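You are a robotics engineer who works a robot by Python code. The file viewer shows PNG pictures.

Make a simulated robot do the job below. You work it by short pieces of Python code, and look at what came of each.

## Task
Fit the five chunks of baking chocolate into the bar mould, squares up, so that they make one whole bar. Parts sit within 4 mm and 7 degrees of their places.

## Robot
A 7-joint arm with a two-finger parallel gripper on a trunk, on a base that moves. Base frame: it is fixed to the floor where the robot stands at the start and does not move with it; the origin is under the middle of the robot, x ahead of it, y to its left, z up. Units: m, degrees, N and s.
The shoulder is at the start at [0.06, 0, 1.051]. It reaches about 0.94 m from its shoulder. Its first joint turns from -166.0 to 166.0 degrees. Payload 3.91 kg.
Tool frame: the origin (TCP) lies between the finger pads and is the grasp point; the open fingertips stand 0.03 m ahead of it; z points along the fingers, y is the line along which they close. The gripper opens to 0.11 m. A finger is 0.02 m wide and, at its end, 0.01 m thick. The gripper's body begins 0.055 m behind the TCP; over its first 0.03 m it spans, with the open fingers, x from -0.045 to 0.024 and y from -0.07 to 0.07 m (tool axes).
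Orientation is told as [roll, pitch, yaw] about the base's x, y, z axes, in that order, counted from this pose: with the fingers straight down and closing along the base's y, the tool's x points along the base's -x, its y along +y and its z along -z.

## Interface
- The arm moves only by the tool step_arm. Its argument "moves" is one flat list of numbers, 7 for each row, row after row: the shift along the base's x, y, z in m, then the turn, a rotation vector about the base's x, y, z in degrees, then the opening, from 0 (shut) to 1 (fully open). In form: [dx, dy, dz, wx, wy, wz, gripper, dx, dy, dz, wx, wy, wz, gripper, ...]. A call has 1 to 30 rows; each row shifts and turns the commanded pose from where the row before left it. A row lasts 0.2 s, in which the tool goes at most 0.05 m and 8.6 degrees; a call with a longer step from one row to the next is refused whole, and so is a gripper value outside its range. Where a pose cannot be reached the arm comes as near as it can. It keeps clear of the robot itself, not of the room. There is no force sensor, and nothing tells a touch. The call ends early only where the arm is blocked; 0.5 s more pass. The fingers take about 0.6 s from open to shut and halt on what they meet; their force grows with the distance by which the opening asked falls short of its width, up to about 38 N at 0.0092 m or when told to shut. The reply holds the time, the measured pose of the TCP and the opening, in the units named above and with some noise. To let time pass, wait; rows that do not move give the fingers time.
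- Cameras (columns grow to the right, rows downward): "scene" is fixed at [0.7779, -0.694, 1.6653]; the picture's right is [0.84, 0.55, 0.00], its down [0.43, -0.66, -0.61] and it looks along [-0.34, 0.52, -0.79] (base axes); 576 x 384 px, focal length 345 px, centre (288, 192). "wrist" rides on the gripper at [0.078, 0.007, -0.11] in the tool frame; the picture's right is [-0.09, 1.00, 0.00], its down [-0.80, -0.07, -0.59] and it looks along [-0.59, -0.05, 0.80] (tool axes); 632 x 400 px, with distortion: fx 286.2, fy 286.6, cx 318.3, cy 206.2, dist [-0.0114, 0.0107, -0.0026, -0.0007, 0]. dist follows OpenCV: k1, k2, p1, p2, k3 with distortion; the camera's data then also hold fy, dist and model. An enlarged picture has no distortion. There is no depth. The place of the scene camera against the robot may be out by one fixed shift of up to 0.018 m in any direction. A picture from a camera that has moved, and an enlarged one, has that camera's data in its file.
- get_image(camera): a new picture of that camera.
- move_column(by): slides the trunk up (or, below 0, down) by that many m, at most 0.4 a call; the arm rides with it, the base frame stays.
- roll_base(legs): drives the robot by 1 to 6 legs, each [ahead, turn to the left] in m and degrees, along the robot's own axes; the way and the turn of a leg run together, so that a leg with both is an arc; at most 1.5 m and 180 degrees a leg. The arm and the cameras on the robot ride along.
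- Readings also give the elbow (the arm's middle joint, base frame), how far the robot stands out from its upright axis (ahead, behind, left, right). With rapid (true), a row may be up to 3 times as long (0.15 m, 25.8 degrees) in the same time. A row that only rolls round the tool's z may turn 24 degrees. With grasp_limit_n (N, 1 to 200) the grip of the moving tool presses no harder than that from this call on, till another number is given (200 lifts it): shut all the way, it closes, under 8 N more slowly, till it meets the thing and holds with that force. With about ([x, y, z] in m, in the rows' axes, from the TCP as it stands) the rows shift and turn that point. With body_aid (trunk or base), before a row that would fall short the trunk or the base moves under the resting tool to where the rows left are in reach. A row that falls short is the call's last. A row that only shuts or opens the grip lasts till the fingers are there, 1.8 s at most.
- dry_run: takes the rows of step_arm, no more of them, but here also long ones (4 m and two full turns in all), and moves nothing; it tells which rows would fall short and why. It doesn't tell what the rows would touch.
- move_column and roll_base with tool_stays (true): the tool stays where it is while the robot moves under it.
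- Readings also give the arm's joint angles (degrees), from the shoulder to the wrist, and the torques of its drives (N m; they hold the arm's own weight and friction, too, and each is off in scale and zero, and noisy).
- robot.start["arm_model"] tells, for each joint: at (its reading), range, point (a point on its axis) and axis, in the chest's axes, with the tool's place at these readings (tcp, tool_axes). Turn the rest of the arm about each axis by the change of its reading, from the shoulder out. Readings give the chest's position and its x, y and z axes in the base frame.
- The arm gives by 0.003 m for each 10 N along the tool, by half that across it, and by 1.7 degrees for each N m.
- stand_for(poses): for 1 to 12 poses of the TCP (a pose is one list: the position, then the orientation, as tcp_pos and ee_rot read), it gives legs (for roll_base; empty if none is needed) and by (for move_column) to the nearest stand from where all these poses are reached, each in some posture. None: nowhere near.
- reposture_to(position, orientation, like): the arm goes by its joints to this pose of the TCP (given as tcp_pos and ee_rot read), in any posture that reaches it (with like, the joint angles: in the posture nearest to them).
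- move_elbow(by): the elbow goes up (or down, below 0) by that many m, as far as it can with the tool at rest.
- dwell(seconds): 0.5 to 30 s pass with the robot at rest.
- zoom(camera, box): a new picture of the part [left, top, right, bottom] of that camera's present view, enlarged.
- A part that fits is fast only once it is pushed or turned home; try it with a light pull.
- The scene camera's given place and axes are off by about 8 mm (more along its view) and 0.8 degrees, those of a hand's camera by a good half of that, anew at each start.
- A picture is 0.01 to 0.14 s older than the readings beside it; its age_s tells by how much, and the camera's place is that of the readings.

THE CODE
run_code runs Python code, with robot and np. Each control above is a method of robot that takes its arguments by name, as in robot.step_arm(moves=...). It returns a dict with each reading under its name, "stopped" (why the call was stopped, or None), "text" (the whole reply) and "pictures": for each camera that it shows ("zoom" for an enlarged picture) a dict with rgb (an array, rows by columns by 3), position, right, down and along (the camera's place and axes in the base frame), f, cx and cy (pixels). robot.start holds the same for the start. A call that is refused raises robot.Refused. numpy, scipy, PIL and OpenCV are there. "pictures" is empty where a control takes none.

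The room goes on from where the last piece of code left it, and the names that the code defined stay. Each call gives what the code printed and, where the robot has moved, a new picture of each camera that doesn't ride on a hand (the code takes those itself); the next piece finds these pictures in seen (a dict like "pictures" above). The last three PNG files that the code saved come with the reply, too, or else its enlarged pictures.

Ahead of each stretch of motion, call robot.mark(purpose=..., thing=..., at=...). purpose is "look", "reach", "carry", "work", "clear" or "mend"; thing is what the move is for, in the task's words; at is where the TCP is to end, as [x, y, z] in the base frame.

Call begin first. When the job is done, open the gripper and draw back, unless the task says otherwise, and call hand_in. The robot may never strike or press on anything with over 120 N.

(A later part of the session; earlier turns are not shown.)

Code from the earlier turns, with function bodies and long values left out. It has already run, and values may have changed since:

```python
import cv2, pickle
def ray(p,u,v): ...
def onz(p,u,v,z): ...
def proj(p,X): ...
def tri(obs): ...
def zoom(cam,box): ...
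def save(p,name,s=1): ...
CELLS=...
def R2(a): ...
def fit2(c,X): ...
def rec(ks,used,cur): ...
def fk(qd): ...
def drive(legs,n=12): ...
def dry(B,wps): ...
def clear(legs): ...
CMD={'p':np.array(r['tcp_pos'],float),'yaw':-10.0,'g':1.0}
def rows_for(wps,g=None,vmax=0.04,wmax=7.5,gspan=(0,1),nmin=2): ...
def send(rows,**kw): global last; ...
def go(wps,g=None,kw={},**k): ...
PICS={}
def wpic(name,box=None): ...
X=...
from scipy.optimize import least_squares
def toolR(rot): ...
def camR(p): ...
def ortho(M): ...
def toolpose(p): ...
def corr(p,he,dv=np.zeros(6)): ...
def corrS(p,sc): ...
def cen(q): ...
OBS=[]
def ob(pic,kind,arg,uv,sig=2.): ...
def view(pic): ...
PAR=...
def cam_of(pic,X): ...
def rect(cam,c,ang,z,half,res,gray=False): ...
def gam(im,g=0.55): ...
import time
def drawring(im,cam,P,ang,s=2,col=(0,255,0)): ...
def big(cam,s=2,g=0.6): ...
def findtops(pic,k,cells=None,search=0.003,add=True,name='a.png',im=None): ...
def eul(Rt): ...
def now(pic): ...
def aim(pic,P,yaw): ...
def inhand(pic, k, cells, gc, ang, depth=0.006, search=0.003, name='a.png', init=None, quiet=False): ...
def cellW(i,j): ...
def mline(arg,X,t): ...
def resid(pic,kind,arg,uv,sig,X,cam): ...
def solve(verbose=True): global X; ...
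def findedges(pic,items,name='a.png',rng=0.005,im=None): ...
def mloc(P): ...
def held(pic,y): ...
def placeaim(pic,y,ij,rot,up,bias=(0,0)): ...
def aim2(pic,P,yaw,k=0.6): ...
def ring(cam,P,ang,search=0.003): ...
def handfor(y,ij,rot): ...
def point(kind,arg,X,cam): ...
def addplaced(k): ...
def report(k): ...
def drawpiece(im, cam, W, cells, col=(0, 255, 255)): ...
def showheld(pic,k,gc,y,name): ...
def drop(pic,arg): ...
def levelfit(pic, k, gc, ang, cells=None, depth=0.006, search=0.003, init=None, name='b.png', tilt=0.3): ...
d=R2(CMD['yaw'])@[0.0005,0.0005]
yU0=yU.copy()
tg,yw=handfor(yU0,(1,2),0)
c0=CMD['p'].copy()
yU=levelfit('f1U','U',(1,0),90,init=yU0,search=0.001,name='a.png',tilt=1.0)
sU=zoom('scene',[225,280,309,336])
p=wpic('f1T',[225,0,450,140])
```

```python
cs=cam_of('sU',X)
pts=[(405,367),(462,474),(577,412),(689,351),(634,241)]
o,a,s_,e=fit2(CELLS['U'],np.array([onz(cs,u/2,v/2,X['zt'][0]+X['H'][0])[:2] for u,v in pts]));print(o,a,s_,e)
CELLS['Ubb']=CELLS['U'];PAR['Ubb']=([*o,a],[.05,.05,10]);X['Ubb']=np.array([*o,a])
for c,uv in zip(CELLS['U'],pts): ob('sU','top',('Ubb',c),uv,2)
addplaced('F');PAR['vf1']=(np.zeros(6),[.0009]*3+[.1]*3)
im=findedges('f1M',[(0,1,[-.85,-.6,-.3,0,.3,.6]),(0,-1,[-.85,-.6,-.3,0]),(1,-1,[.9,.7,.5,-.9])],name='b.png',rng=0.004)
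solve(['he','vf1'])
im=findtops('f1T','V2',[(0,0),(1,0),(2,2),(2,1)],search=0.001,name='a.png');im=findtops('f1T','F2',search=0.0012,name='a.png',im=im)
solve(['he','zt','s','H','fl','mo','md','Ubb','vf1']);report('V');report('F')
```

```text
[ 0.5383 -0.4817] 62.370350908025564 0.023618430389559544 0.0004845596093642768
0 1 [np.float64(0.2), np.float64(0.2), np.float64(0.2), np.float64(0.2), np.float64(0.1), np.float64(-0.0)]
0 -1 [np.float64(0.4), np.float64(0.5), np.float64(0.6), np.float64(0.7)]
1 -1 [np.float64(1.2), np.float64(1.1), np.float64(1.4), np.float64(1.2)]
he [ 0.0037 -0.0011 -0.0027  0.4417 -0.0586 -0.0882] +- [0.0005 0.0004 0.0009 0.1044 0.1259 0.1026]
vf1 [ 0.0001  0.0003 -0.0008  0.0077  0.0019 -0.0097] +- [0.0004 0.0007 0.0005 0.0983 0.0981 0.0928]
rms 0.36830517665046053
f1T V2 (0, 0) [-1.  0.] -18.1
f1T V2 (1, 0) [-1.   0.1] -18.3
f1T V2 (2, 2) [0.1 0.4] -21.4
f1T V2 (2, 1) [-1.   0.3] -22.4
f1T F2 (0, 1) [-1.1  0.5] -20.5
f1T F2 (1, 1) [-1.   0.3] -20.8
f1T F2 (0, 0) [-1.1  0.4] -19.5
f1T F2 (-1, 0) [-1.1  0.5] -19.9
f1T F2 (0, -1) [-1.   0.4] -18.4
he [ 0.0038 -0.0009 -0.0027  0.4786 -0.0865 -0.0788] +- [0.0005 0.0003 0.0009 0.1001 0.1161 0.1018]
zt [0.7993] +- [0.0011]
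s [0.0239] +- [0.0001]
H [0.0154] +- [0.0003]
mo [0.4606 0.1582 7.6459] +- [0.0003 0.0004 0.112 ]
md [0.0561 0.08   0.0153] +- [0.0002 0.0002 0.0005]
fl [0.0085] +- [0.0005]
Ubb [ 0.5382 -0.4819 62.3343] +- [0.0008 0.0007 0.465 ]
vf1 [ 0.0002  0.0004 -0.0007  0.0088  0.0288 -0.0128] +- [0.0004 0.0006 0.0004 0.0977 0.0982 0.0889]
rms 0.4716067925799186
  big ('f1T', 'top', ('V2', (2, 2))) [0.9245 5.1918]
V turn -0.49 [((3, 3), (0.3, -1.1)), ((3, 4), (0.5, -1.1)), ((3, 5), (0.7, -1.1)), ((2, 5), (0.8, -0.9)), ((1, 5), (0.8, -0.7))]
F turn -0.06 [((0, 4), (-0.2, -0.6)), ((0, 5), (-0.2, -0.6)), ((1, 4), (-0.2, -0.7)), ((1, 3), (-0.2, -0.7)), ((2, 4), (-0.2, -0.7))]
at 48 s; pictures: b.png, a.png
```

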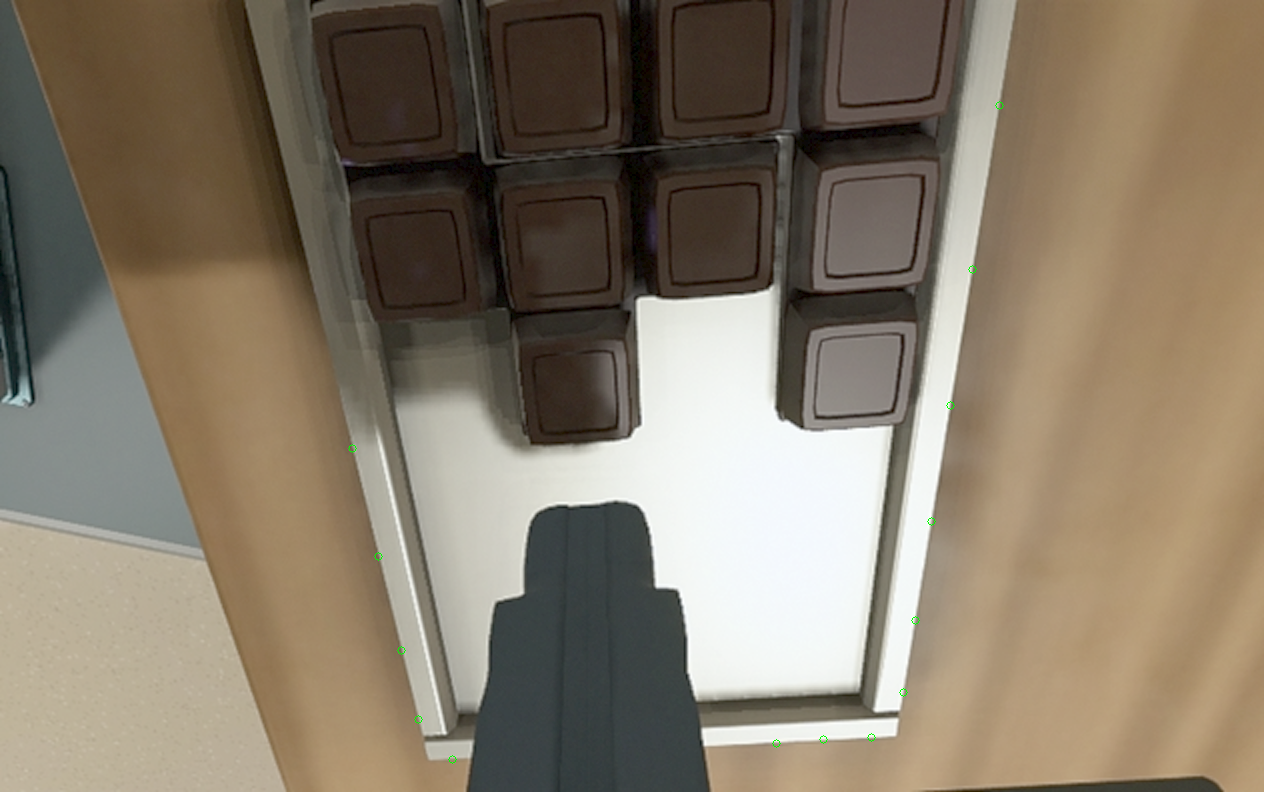

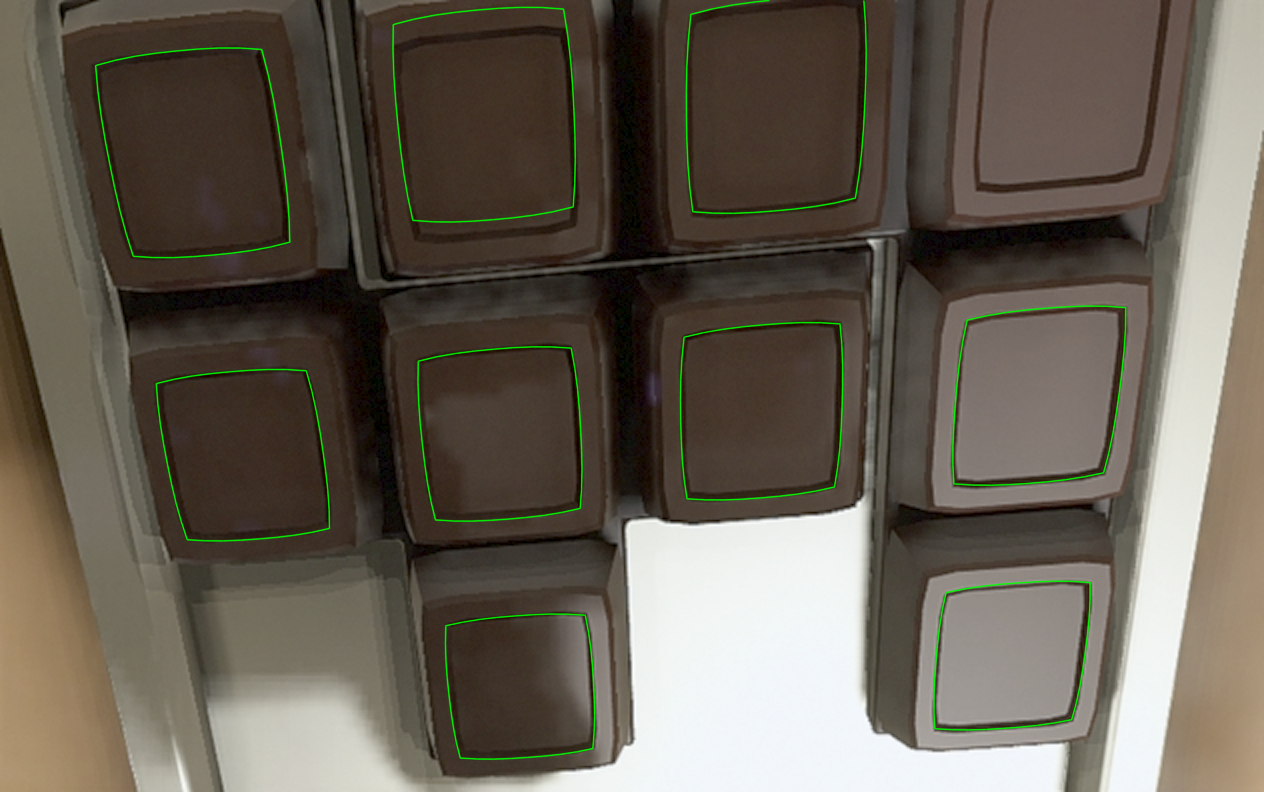

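```python
drop('f1T',('V2',(2,2)));_=findtops('f1T','V2',[(2,2)],search=0.0005,name='c.png');solve(['he','fl']);report('V');report('F')
G=point('top',('Ubb',(1,0)),X,None);yw=X['Ubb'][2]-90;print(G,yw)
c0=CMD['p'].copy()
robot.mark(purpose='mend',thing='U-shaped chunk of chocolate',at=[float(G[0]),float(G[1]),0.835])
go([(c0[0]+0.012,c0[1]-0.025,0.885,CMD['yaw']+2),(0.54,-0.1,0.905,-62),(G[0]+0.002,G[1]+0.04,0.89,yw-2),(G[0],G[1],0.866,yw)],g=0.8,vmax=0.04,gspan=(0.1,0.7));time.sleep(1.0)
p=wpic('g1');save(big(p),'a.png');print(now('g1'))
p=wpic('g1U',[240,80,400,190]);yU=levelfit('g1U','U',(1,0),90,init=[0,0,G[2]-now('g1')[0][2],0,0,90],name='b.png')
```

```text
f1T V2 (2, 2) [-0.4  0. ] -20.8
he [ 0.0039 -0.001  -0.0028  0.4472 -0.0857 -0.0858] +- [0.0005 0.0003 0.0009 0.0996 0.1158 0.1018]
fl [0.0082] +- [0.0005]
rms 0.3646355299692121
V turn -0.16 [((3, 3), (0.5, -1.0)), ((3, 4), (0.6, -1.0)), ((3, 5), (0.7, -1.0)), ((2, 5), (0.7, -1.0)), ((1, 5), (0.7, -0.9))]
F turn -0.09 [((0, 4), (-0.3, -0.5)), ((0, 5), (-0.3, -0.5)), ((1, 4), (-0.3, -0.5)), ((1, 3), (-0.4, -0.5)), ((2, 4), (-0.3, -0.6))]
[ 0.5492 -0.4607  0.8148] -27.668046822570716
stopped None t 51.9 tcp [0.55, -0.4618, 0.8666] [0.1, 0.1, -27.9] open 0.0881 | cmd [ 0.5492 -0.4607  0.866 ] -27.67
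  q [30.1, 48.1, -13.5, 85.5, 13.8, 48.1, -30.7] tq [-0.61, -23.26, -1.73, -6.18, 0.05, -0.09, 0.06] elbow [0.3944, -0.2227, 1.2781] chest [0.1037, -0.0081, 1.0527]
(array([ 0.5494, -0.4604,  0.8677]), array([  0.1119,  -0.0202, -27.9557]))
first [-0.3 -1.9 -0.1 -1.8 -0.3 -1.9  0.1 -1.6 -0.2 -1.8]
in hand [  1.6607  -0.0612 -52.5822] [ 0.0417 -0.0461 90.2914] res 0.88
at 52 s; pictures: scene, c.png, a.png, b.png
```

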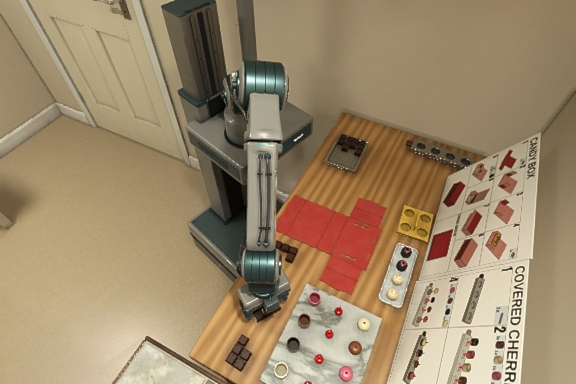

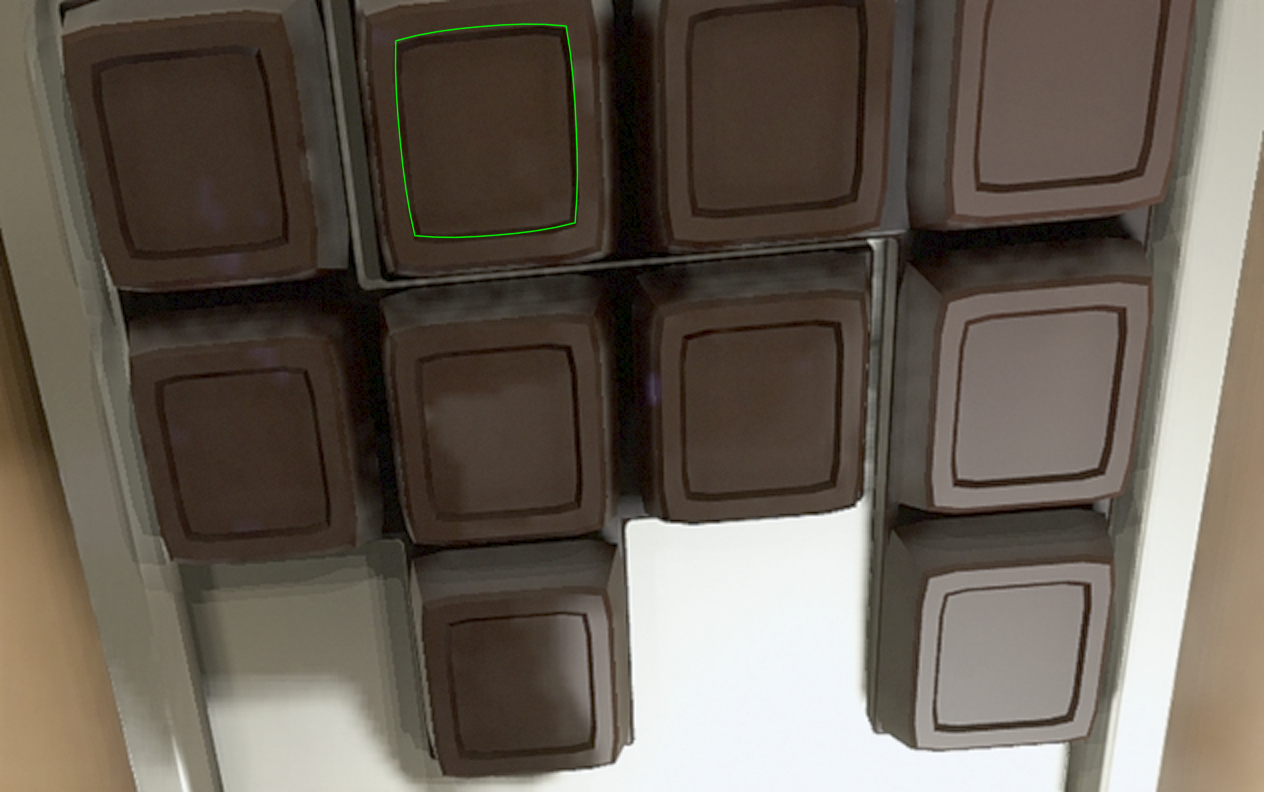

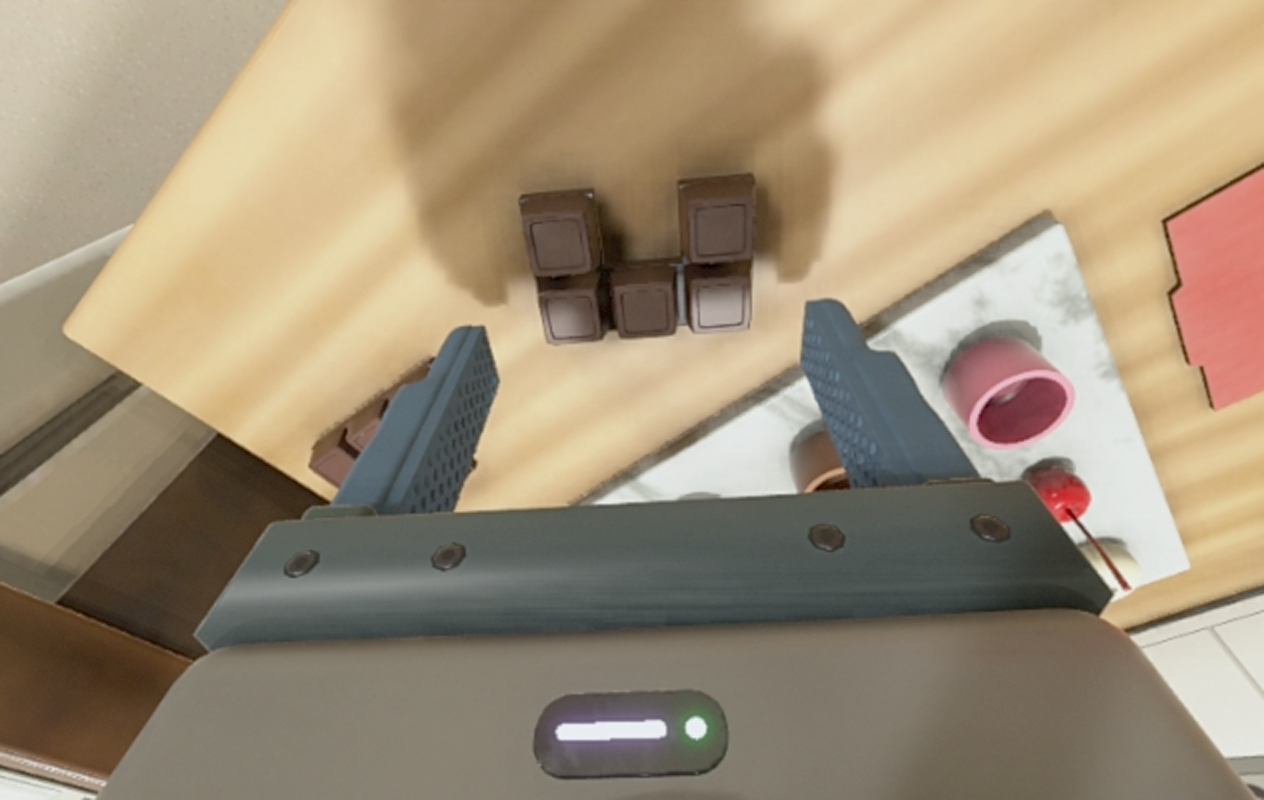

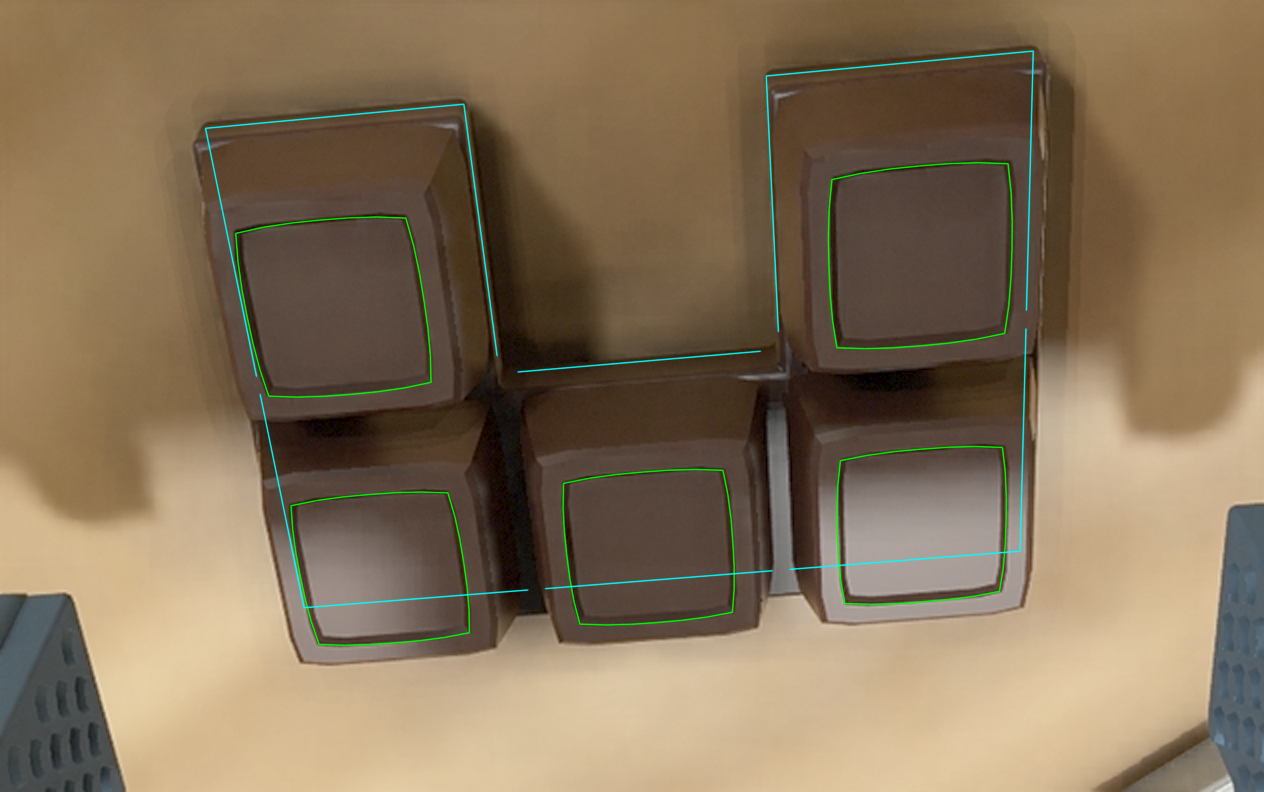

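```python
def graspaim(y,ang,depth,off=(0,0)):
    d=R2(CMD['yaw'])@(y[:2]-np.array(off));return (CMD['p'][0]+d[0],CMD['p'][1]+d[1],CMD['p'][2]+y[2]+0.03-depth,CMD['yaw']+y[5]-ang)
w=graspaim(yU,90,0.009);print(w)
robot.mark(purpose='mend',thing='U-shaped chunk of chocolate',at=[float(v) for v in w[:3]])
go([(w[0],w[1],w[2]+0.015,w[3]),w],vmax=0.012);time.sleep(0.8)
p=wpic('g2U',[220,95,420,225]);print(now('g2U'));yU=levelfit('g2U','U',(1,0),90,depth=0.009,name='a.png')
```

```text
(np.float64(0.5506673003307796), np.float64(-0.4615270138650464), np.float64(0.8344177612679883), np.float64(-27.376683476294716))
stopped None t 53.2 tcp [0.5493, -0.4618, 0.835] [0.2, -0.1, -27.4] open 0.0881 | cmd [ 0.5507 -0.4615  0.8344] -27.38
  q [30.7, 51.1, -12.7, 85.4, 14.2, 45.2, -31.4] tq [-0.26, -23.85, -1.44, -6.14, 0.1, -0.09, 0.02] elbow [0.4011, -0.2336, 1.2634] chest [0.1037, -0.0082, 1.0526]
(array([ 0.5481, -0.4606,  0.8366]), array([  0.072 ,  -0.0357, -27.3834]))
first [ 0.4 -0.2  0.3 -0.1  0.2 -0.1  0.1 -0.1  0.1 -0.4]
in hand [  0.5576   0.1626 -21.6502] [ 0.041  -0.0121 89.8277] res 0.44
at 53 s; pictures: scene, a.png
```

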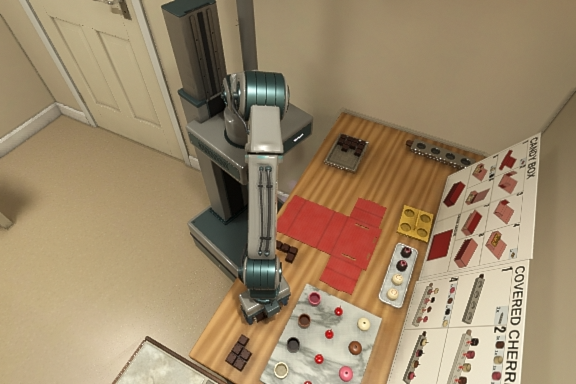

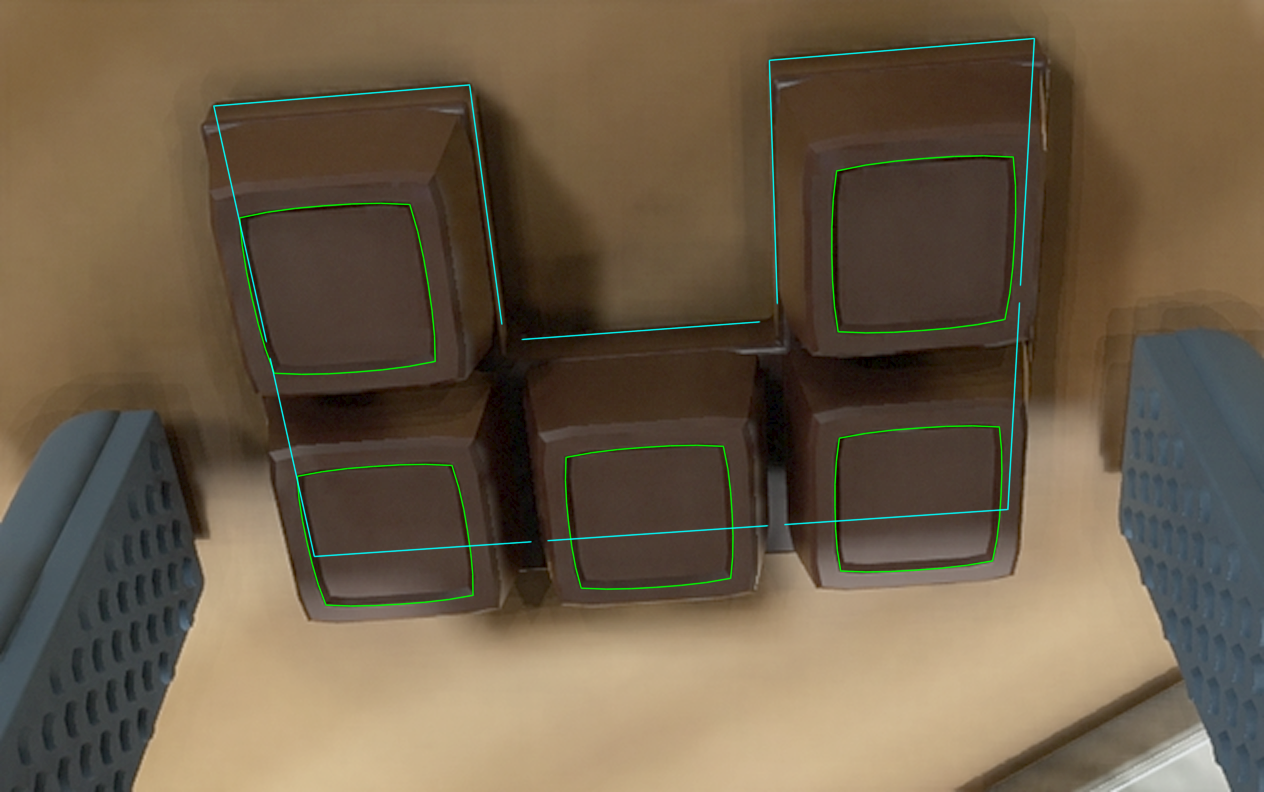

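```python
send([[0,0,-0.0007,0,0,0,0.72],[0,0,0,0,0,0,0.0],[0,0,0,0,0,0,0.0]],grasp_limit_n=15);time.sleep(0.6)
p=wpic('g3U',[220,95,420,225]);print(now('g3U'));yU=levelfit('g3U','U',(1,0),90,depth=0.009,name='a.png')
robot.mark(purpose='carry',thing='U-shaped chunk of chocolate',at=[0.451,0.145,0.846])
c0=CMD['p'].copy();go([(c0[0],c0[1],c0[2]+0.012,CMD['yaw'])],vmax=0.008);time.sleep(1.0)
p=wpic('g4U',[220,95,420,225]);print(now('g4U'));yU2=levelfit('g4U','U',(1,0),90,init=yU,search=0.002,tilt=1.5,name='b.png')
```

```text
stopped None t 54.8 tcp [0.5507, -0.4627, 0.8355] [0.2, -0.1, -27.4] open 0.0702 | cmd [ 0.5507 -0.4615  0.8337] -27.38
  q [30.7, 51.2, -12.6, 85.2, 14.2, 45.1, -31.5] tq [0.03, -23.1, -1.55, -6.82, 0.03, 0.04, 0.04] elbow [0.4001, -0.2314, 1.2634] chest [0.1037, -0.0082, 1.0527]
(array([ 0.5487, -0.462 ,  0.835 ]), array([  0.1625,   0.0759, -27.3771]))
first [ 0.1 -1.  -0.1 -1.1 -0.1 -1.2  0.1  1.1  0.1 -3. ]
in hand [  1.0917  -0.0594 -20.814 ] [-0.1036 -0.0906 89.7752] res 1.26
stopped None t 55.9 tcp [0.551, -0.4627, 0.8473] [0.2, -0.2, -27.4] open 0.0702 | cmd [ 0.5507 -0.4615  0.8457] -27.38
  q [30.5, 50.1, -12.9, 85.3, 13.9, 46.2, -31.3] tq [-0.3, -23.47, -1.59, -6.53, 0.0, 0.04, 0.07] elbow [0.3979, -0.2295, 1.2667] chest [0.1037, -0.0082, 1.0526]
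(array([ 0.5502, -0.4613,  0.8469]), array([  0.1231,  -0.0865, -27.4733]))
first [-0.1  0.   0.   0.1  0.   0.1  0.1  1.2  0.1 -1.8]
in hand [  0.8587  -0.0594 -20.3623] [-0.0263 -0.2428 89.8308] res 0.94
at 56 s; pictures: scene, a.png, b.png
```

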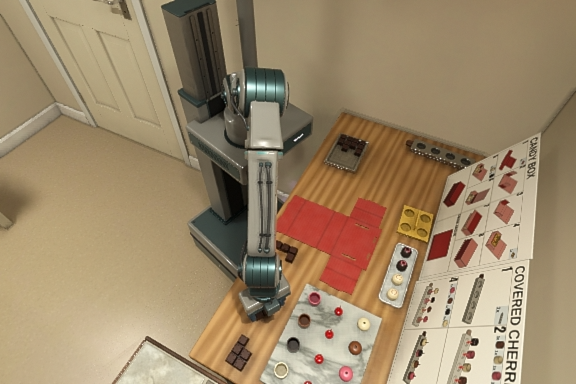

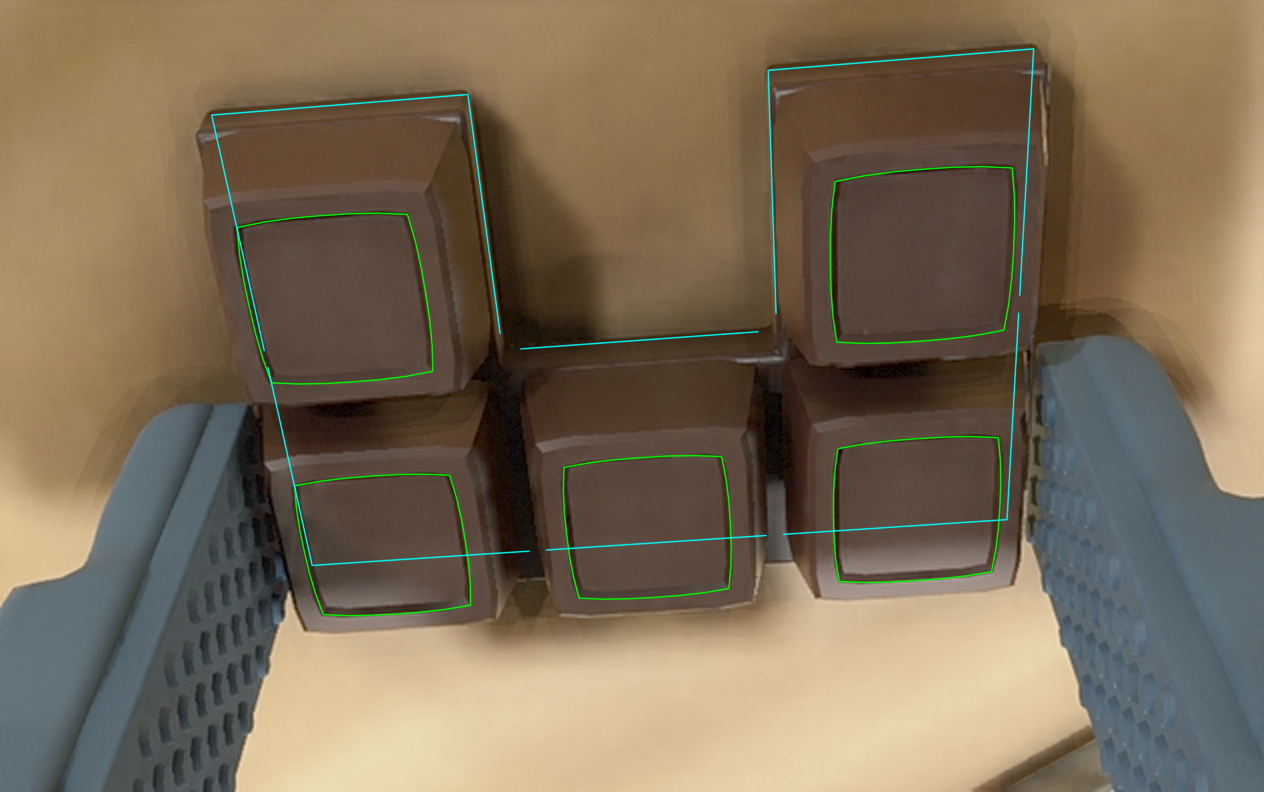

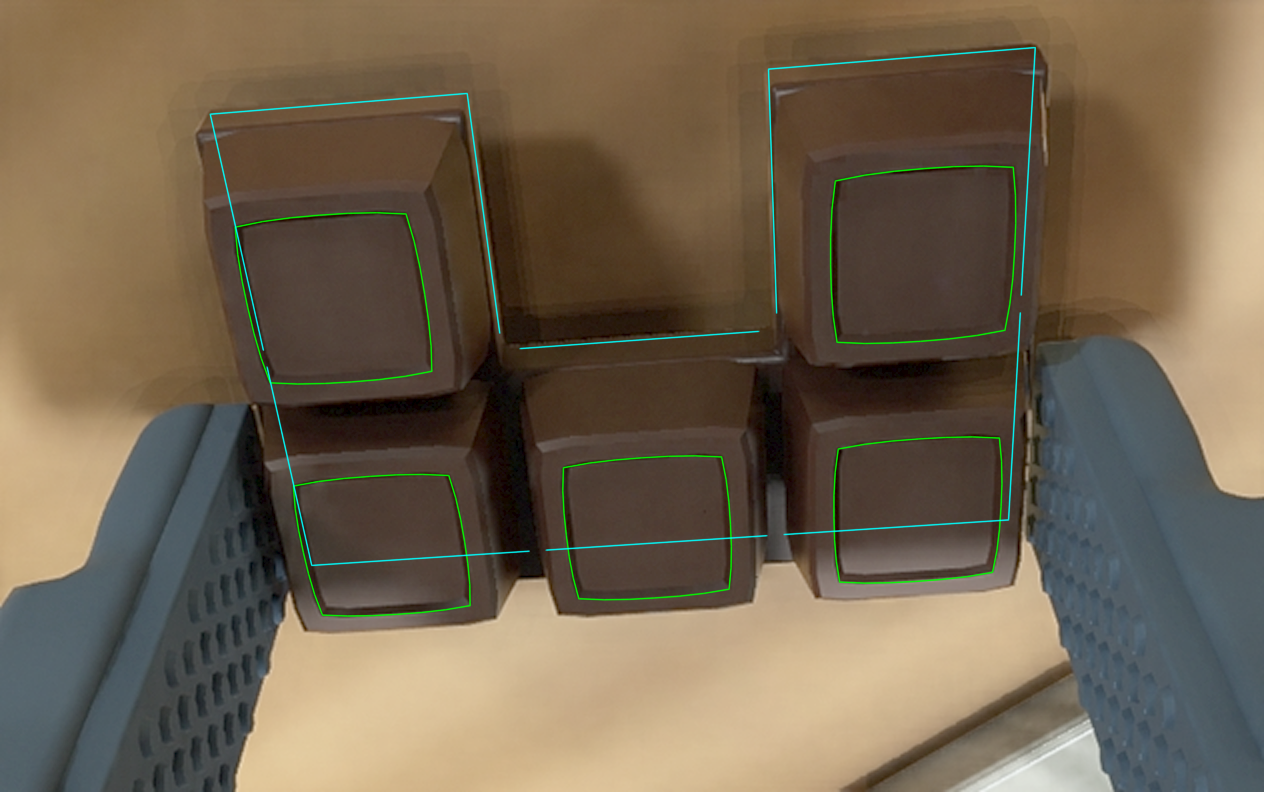

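```python
yU=np.array([0.001,-0.00006,-0.0207,0,0,89.8])
tg,yw=handfor(yU,(1,2),0);tg=tg+R2(X['mo'][2])@[-0.0001,-0.0006];print(tg,yw)
robot.mark(purpose='carry',thing='U-shaped chunk of chocolate',at=[float(tg[0]),float(tg[1]),0.846])
c0=CMD['p'].copy()
go([(c0[0],c0[1]+0.05,0.875,CMD['yaw']-3),(0.54,-0.08,0.895,-62),(tg[0]+0.006,tg[1]-0.015,0.885,yw+1),(tg[0],tg[1],0.866,yw)],vmax=0.033)
time.sleep(1.0)
p=wpic('h1');save(big(p),'b.png');print(now('h1'))
p=wpic('h1U',[220,95,420,225]);showheld('h1U','U',(1,0),yU,'a.png')
```

```text
[0.4503 0.1452] -82.1483793641639
stopped None t 60.8 tcp [0.4507, 0.1447, 0.8662] [-0.2, 0.1, -82.1] open 0.0702 | cmd [0.4503 0.1452 0.866 ] -82.15
  q [-60.7, 24.1, -23.6, 138.3, 26.8, 21.6, 85.8] tq [0.12, -13.47, -1.06, -3.71, 0.14, -0.04, 0.01] elbow [0.2936, 0.1159, 1.3831] chest [0.1038, -0.0079, 1.0525]
(array([0.4507, 0.1446, 0.8668]), array([ -0.3013,   0.0748, -82.0307]))
at 61 s; pictures: scene, b.png, a.png
```

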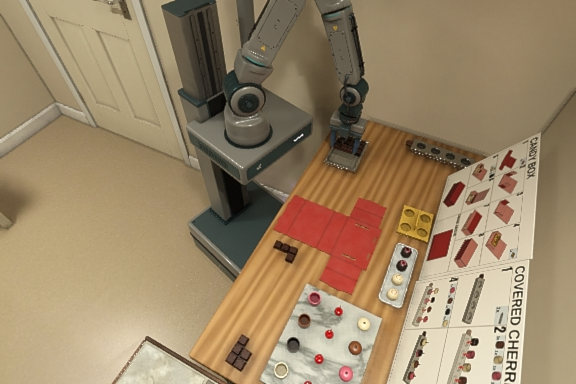

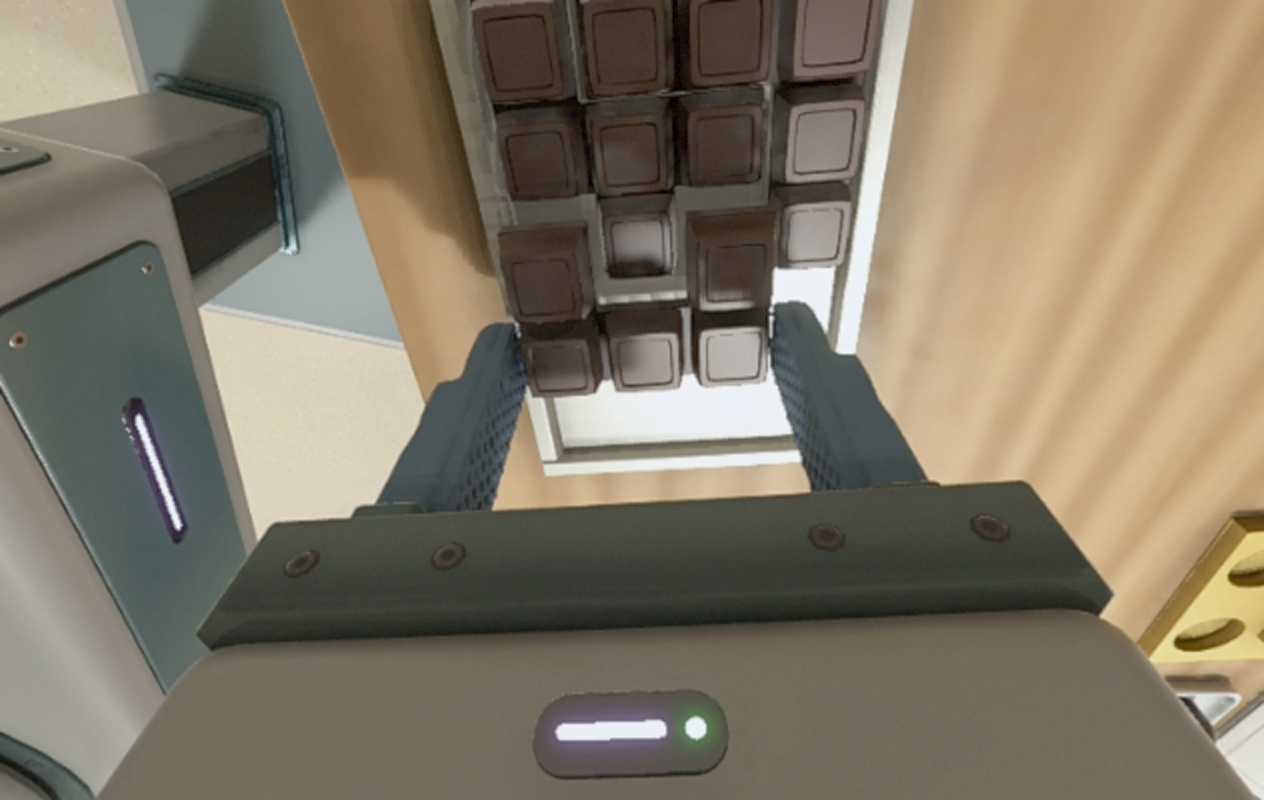

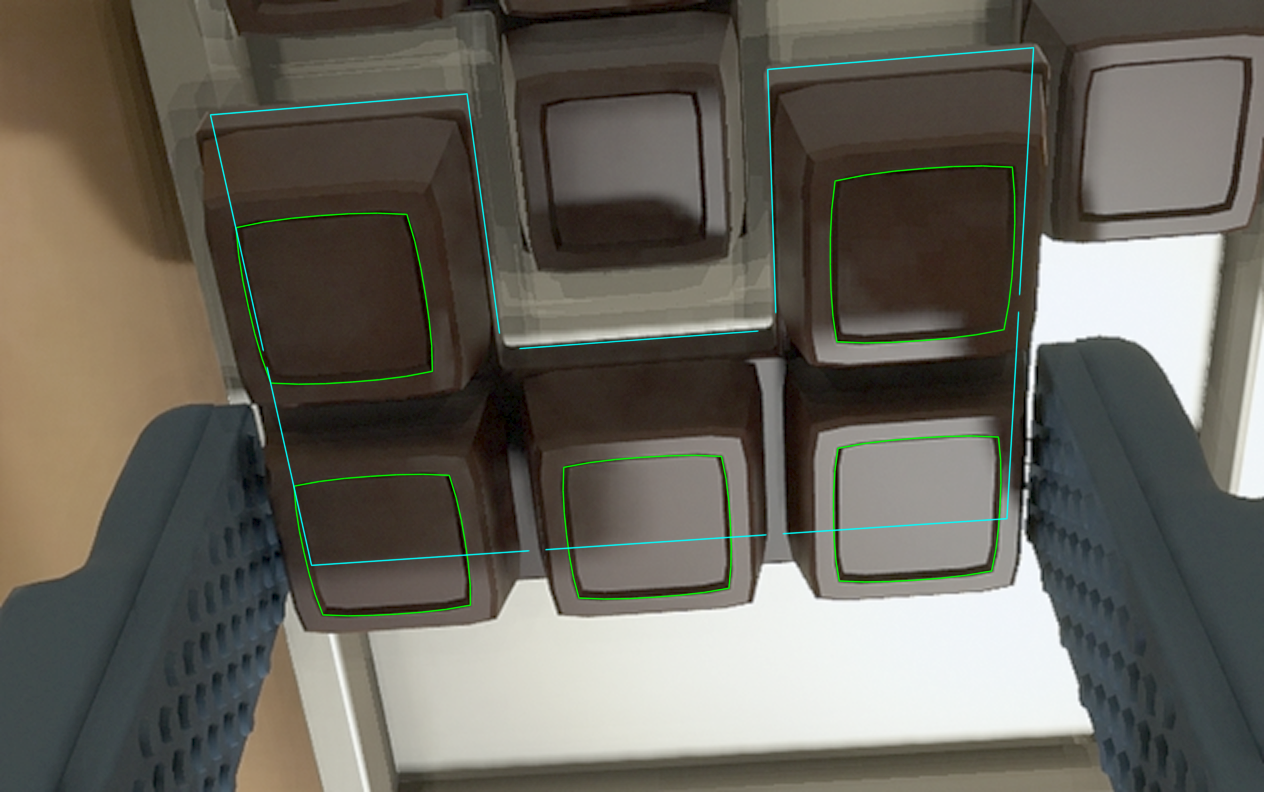

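```python
def locate(pic,items,name='a.png',search=0.003,edges=None):
    v='v'+view(pic);PAR[v]=(np.zeros(6),[.0009]*3+[.1]*3);X[v]=np.zeros(6);cam=cam_of(pic,X)
    ds=np.array([ring(cam,point('top',it,X,None),X['mo'][2],search)[2] for it in items]);print('first',np.round(ds.ravel()*1000,1))
    X[v][:2]-=R2(X['mo'][2])@np.median(ds,0);pr=np.array([.002]*3+[.12]*3)
    for sr in (0.0008,0.0004):
        cam=cam_of(pic,X);uv=[proj(cam,ring(cam,point('top',it,X,None),X['mo'][2],sr)[0])[0] for it in items];Ps=np.array([point('top',it,X,None) for it in items])
        r_=least_squares(lambda u:np.r_[((proj(corr(PICS[pic],X['he'],u*pr),Ps)-uv)/0.8).ravel(),u],X[v]/pr,loss='soft_l1');X[v]=r_.x*pr
    print(v,X[v][:3]*1000,X[v][3:],'res',np.abs(r_.fun[:-6]).max().round(2))
    OBS[:]=[o for o in OBS if not(o[0]==pic and o[1]=='top')]
    for it,q in zip(items,uv): ob(pic,'top',it,q*2,2)
    cam=cam_of(pic,X);im=big(cam)
    for it in items: drawring(im,cam,point('top',it,X,None),X['mo'][2])
    for ax in (0,1):
        for sg in (1,-1):
            q=(proj(cam,[mline((ax,sg),X,t) for t in(-1,1)])+.5)*2-.5;cv2.polylines(im,[np.rint(q*16).astype(np.int32)],False,(255,0,255),1,cv2.LINE_AA,4)
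    save(im,name)
ITS=[('F2',(0,1)),('F2',(0,0)),('F2',(0,-1)),('F2',(-1,0)),('V2',(0,0)),('V2',(1,0))]
p=wpic('h1T',[215,10,465,165]);locate('h1T',ITS,name='a.png')
FL=0.0082
w=placeaim('h1U',yU,(1,2),0,0.0095,bias=(-0.0001,-0.0006))
go([w],vmax=0.006);time.sleep(1.0)
p=wpic('h2T',[215,20,465,175]);locate('h2T',ITS,name='b.png')
p=wpic('h2U',[220,95,420,225]);showheld('h2U','U',(1,0),yU,'c.png');w=placeaim('h2U',yU,(1,2),0,0.0,bias=(-0.0001,-0.0006))
```

```text
first [ 0.1  1.7  0.1 -0.5  0.1 -0.3  0.1 -0.5  0.3 -0.7  0.2 -0.7]
vh1 [-0.1122  0.4056 -0.3609] [0.0029 0.0236 0.0269] res 1.05
to go (mould axes, mm) [ -0.1582   0.1947 -13.2261] turn -0.14 tilt [0.0798 0.3245]
stopped None t 62.2 tcp [0.4505, 0.1458, 0.8541] [-0.1, 0.1, -82.1] open 0.0702 | cmd [0.4501 0.1454 0.8528] -82.29
  q [-58.7, 26.0, -21.2, 138.4, 28.8, 19.6, 84.0] tq [-0.29, -13.81, -1.38, -3.38, 0.04, 0.02, 0.08] elbow [0.3056, 0.1212, 1.3778] chest [0.1036, -0.008, 1.0525]
first [ 0.5 -0.3  0.6 -0.1  0.6  2.3  0.7 -0.1  2.6 -0.4  0.8 -0.4]
vh2 [-0.6147  0.039  -0.4754] [-0.0029  0.0168  0.0192] res 1.18
to go (mould axes, mm) [ -0.2497  -0.4078 -10.268 ] turn -0.17 tilt [0.102  0.2825]
at 62 s; pictures: scene, a.png, b.png, c.png
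```

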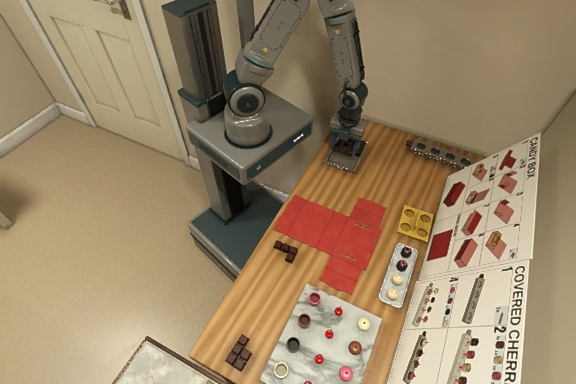

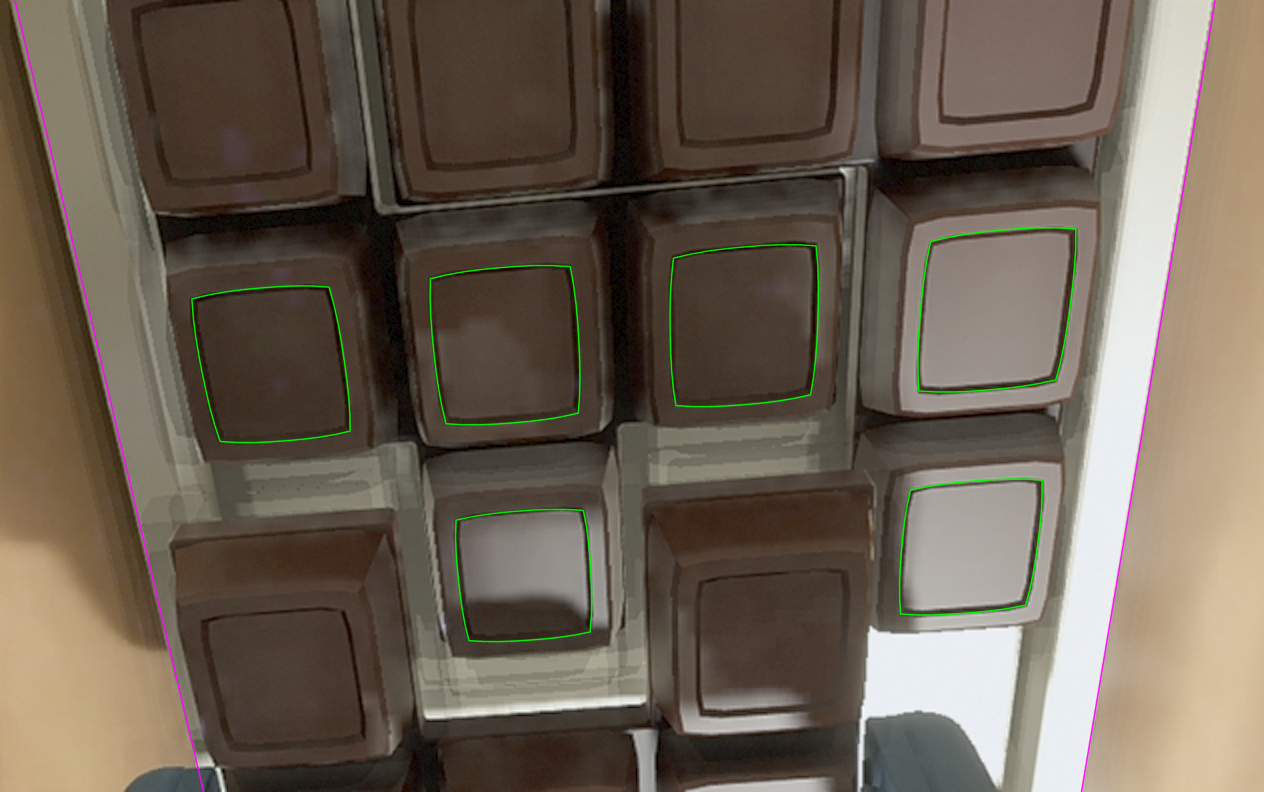

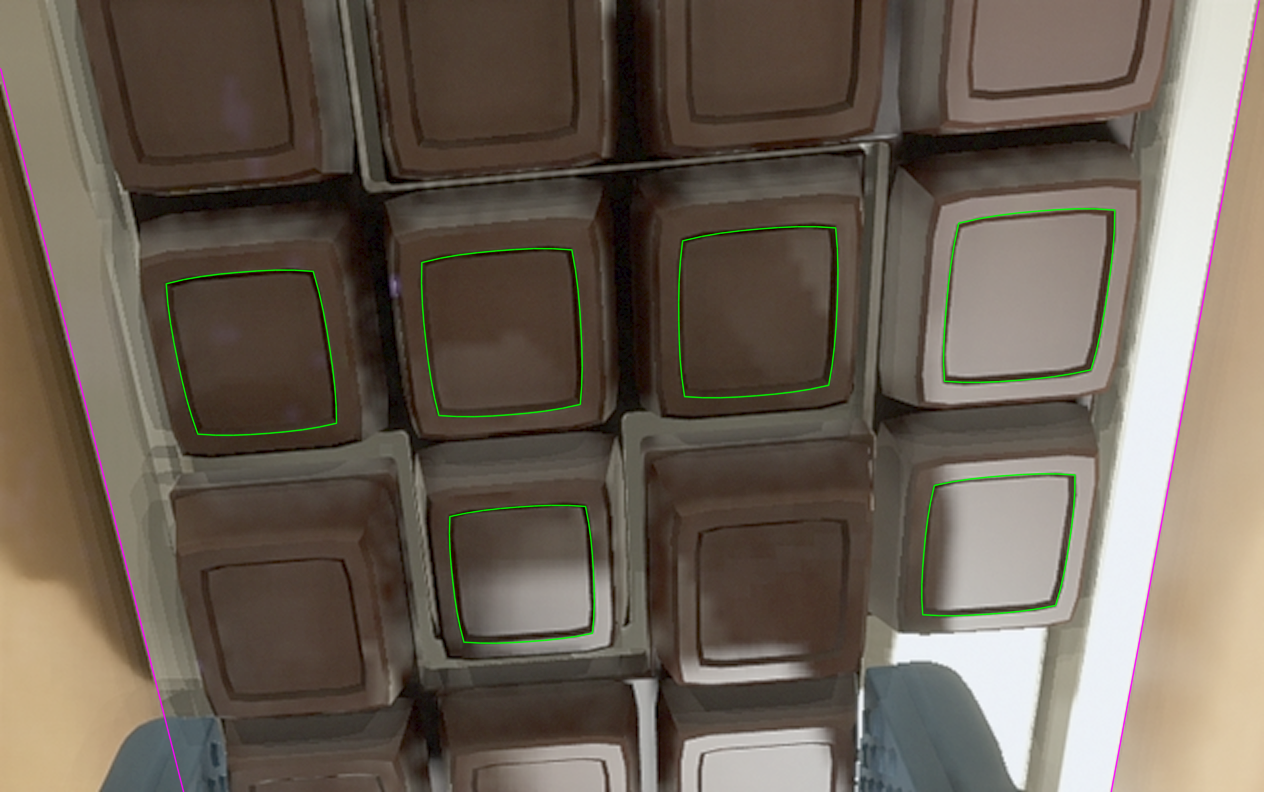

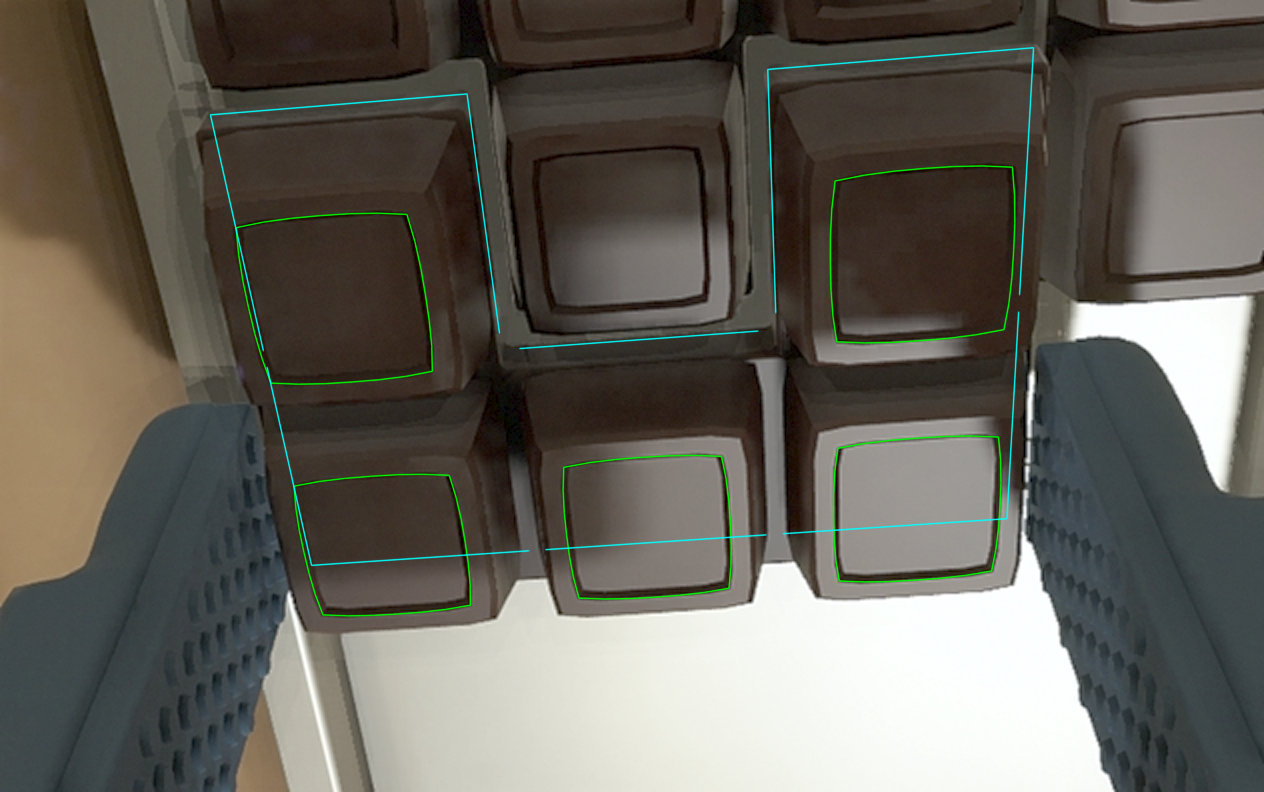

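```python
w=placeaim('h2U',yU,(1,2),0,0.0016,bias=(0.0,-0.0005))
go([w],vmax=0.004);time.sleep(1.0)
p=wpic('h3T',[205,25,475,190]);locate('h3T',ITS,name='b.png')
p=wpic('h3U',[220,95,420,225]);showheld('h3U','U',(1,0),yU,'c.png');w=placeaim('h3U',yU,(1,2),0,0.0)
```

```text
to go (mould axes, mm) [-0.1497 -0.3078 -8.668 ] turn -0.17 tilt [0.102  0.2825]
stopped None t 63.5 tcp [0.4507, 0.1456, 0.8452] [-0.4, 0.0, -82.6] open 0.0702 | cmd [0.45   0.1451 0.8441] -82.46
  q [-57.6, 27.4, -20.0, 138.2, 30.0, 18.6, 83.4] tq [-0.24, -13.39, -0.23, -3.42, 0.28, -0.03, 0.04] elbow [0.3137, 0.1247, 1.373] chest [0.1036, -0.008, 1.0526]
first [ 2.5  1.2  0.1  1.2  1.5  1.2  0.1  1.4  1.7  1.1 -0.1  0.9]
vh3 [ 0.1676 -1.0083  0.6331] [-0.0022  0.0189  0.0861] res 2.08
to go (mould axes, mm) [-0.0095  0.7951 -2.2918] turn 0.33 tilt [-0.1098  0.4799]
at 64 s; pictures: scene, b.png, c.png
```

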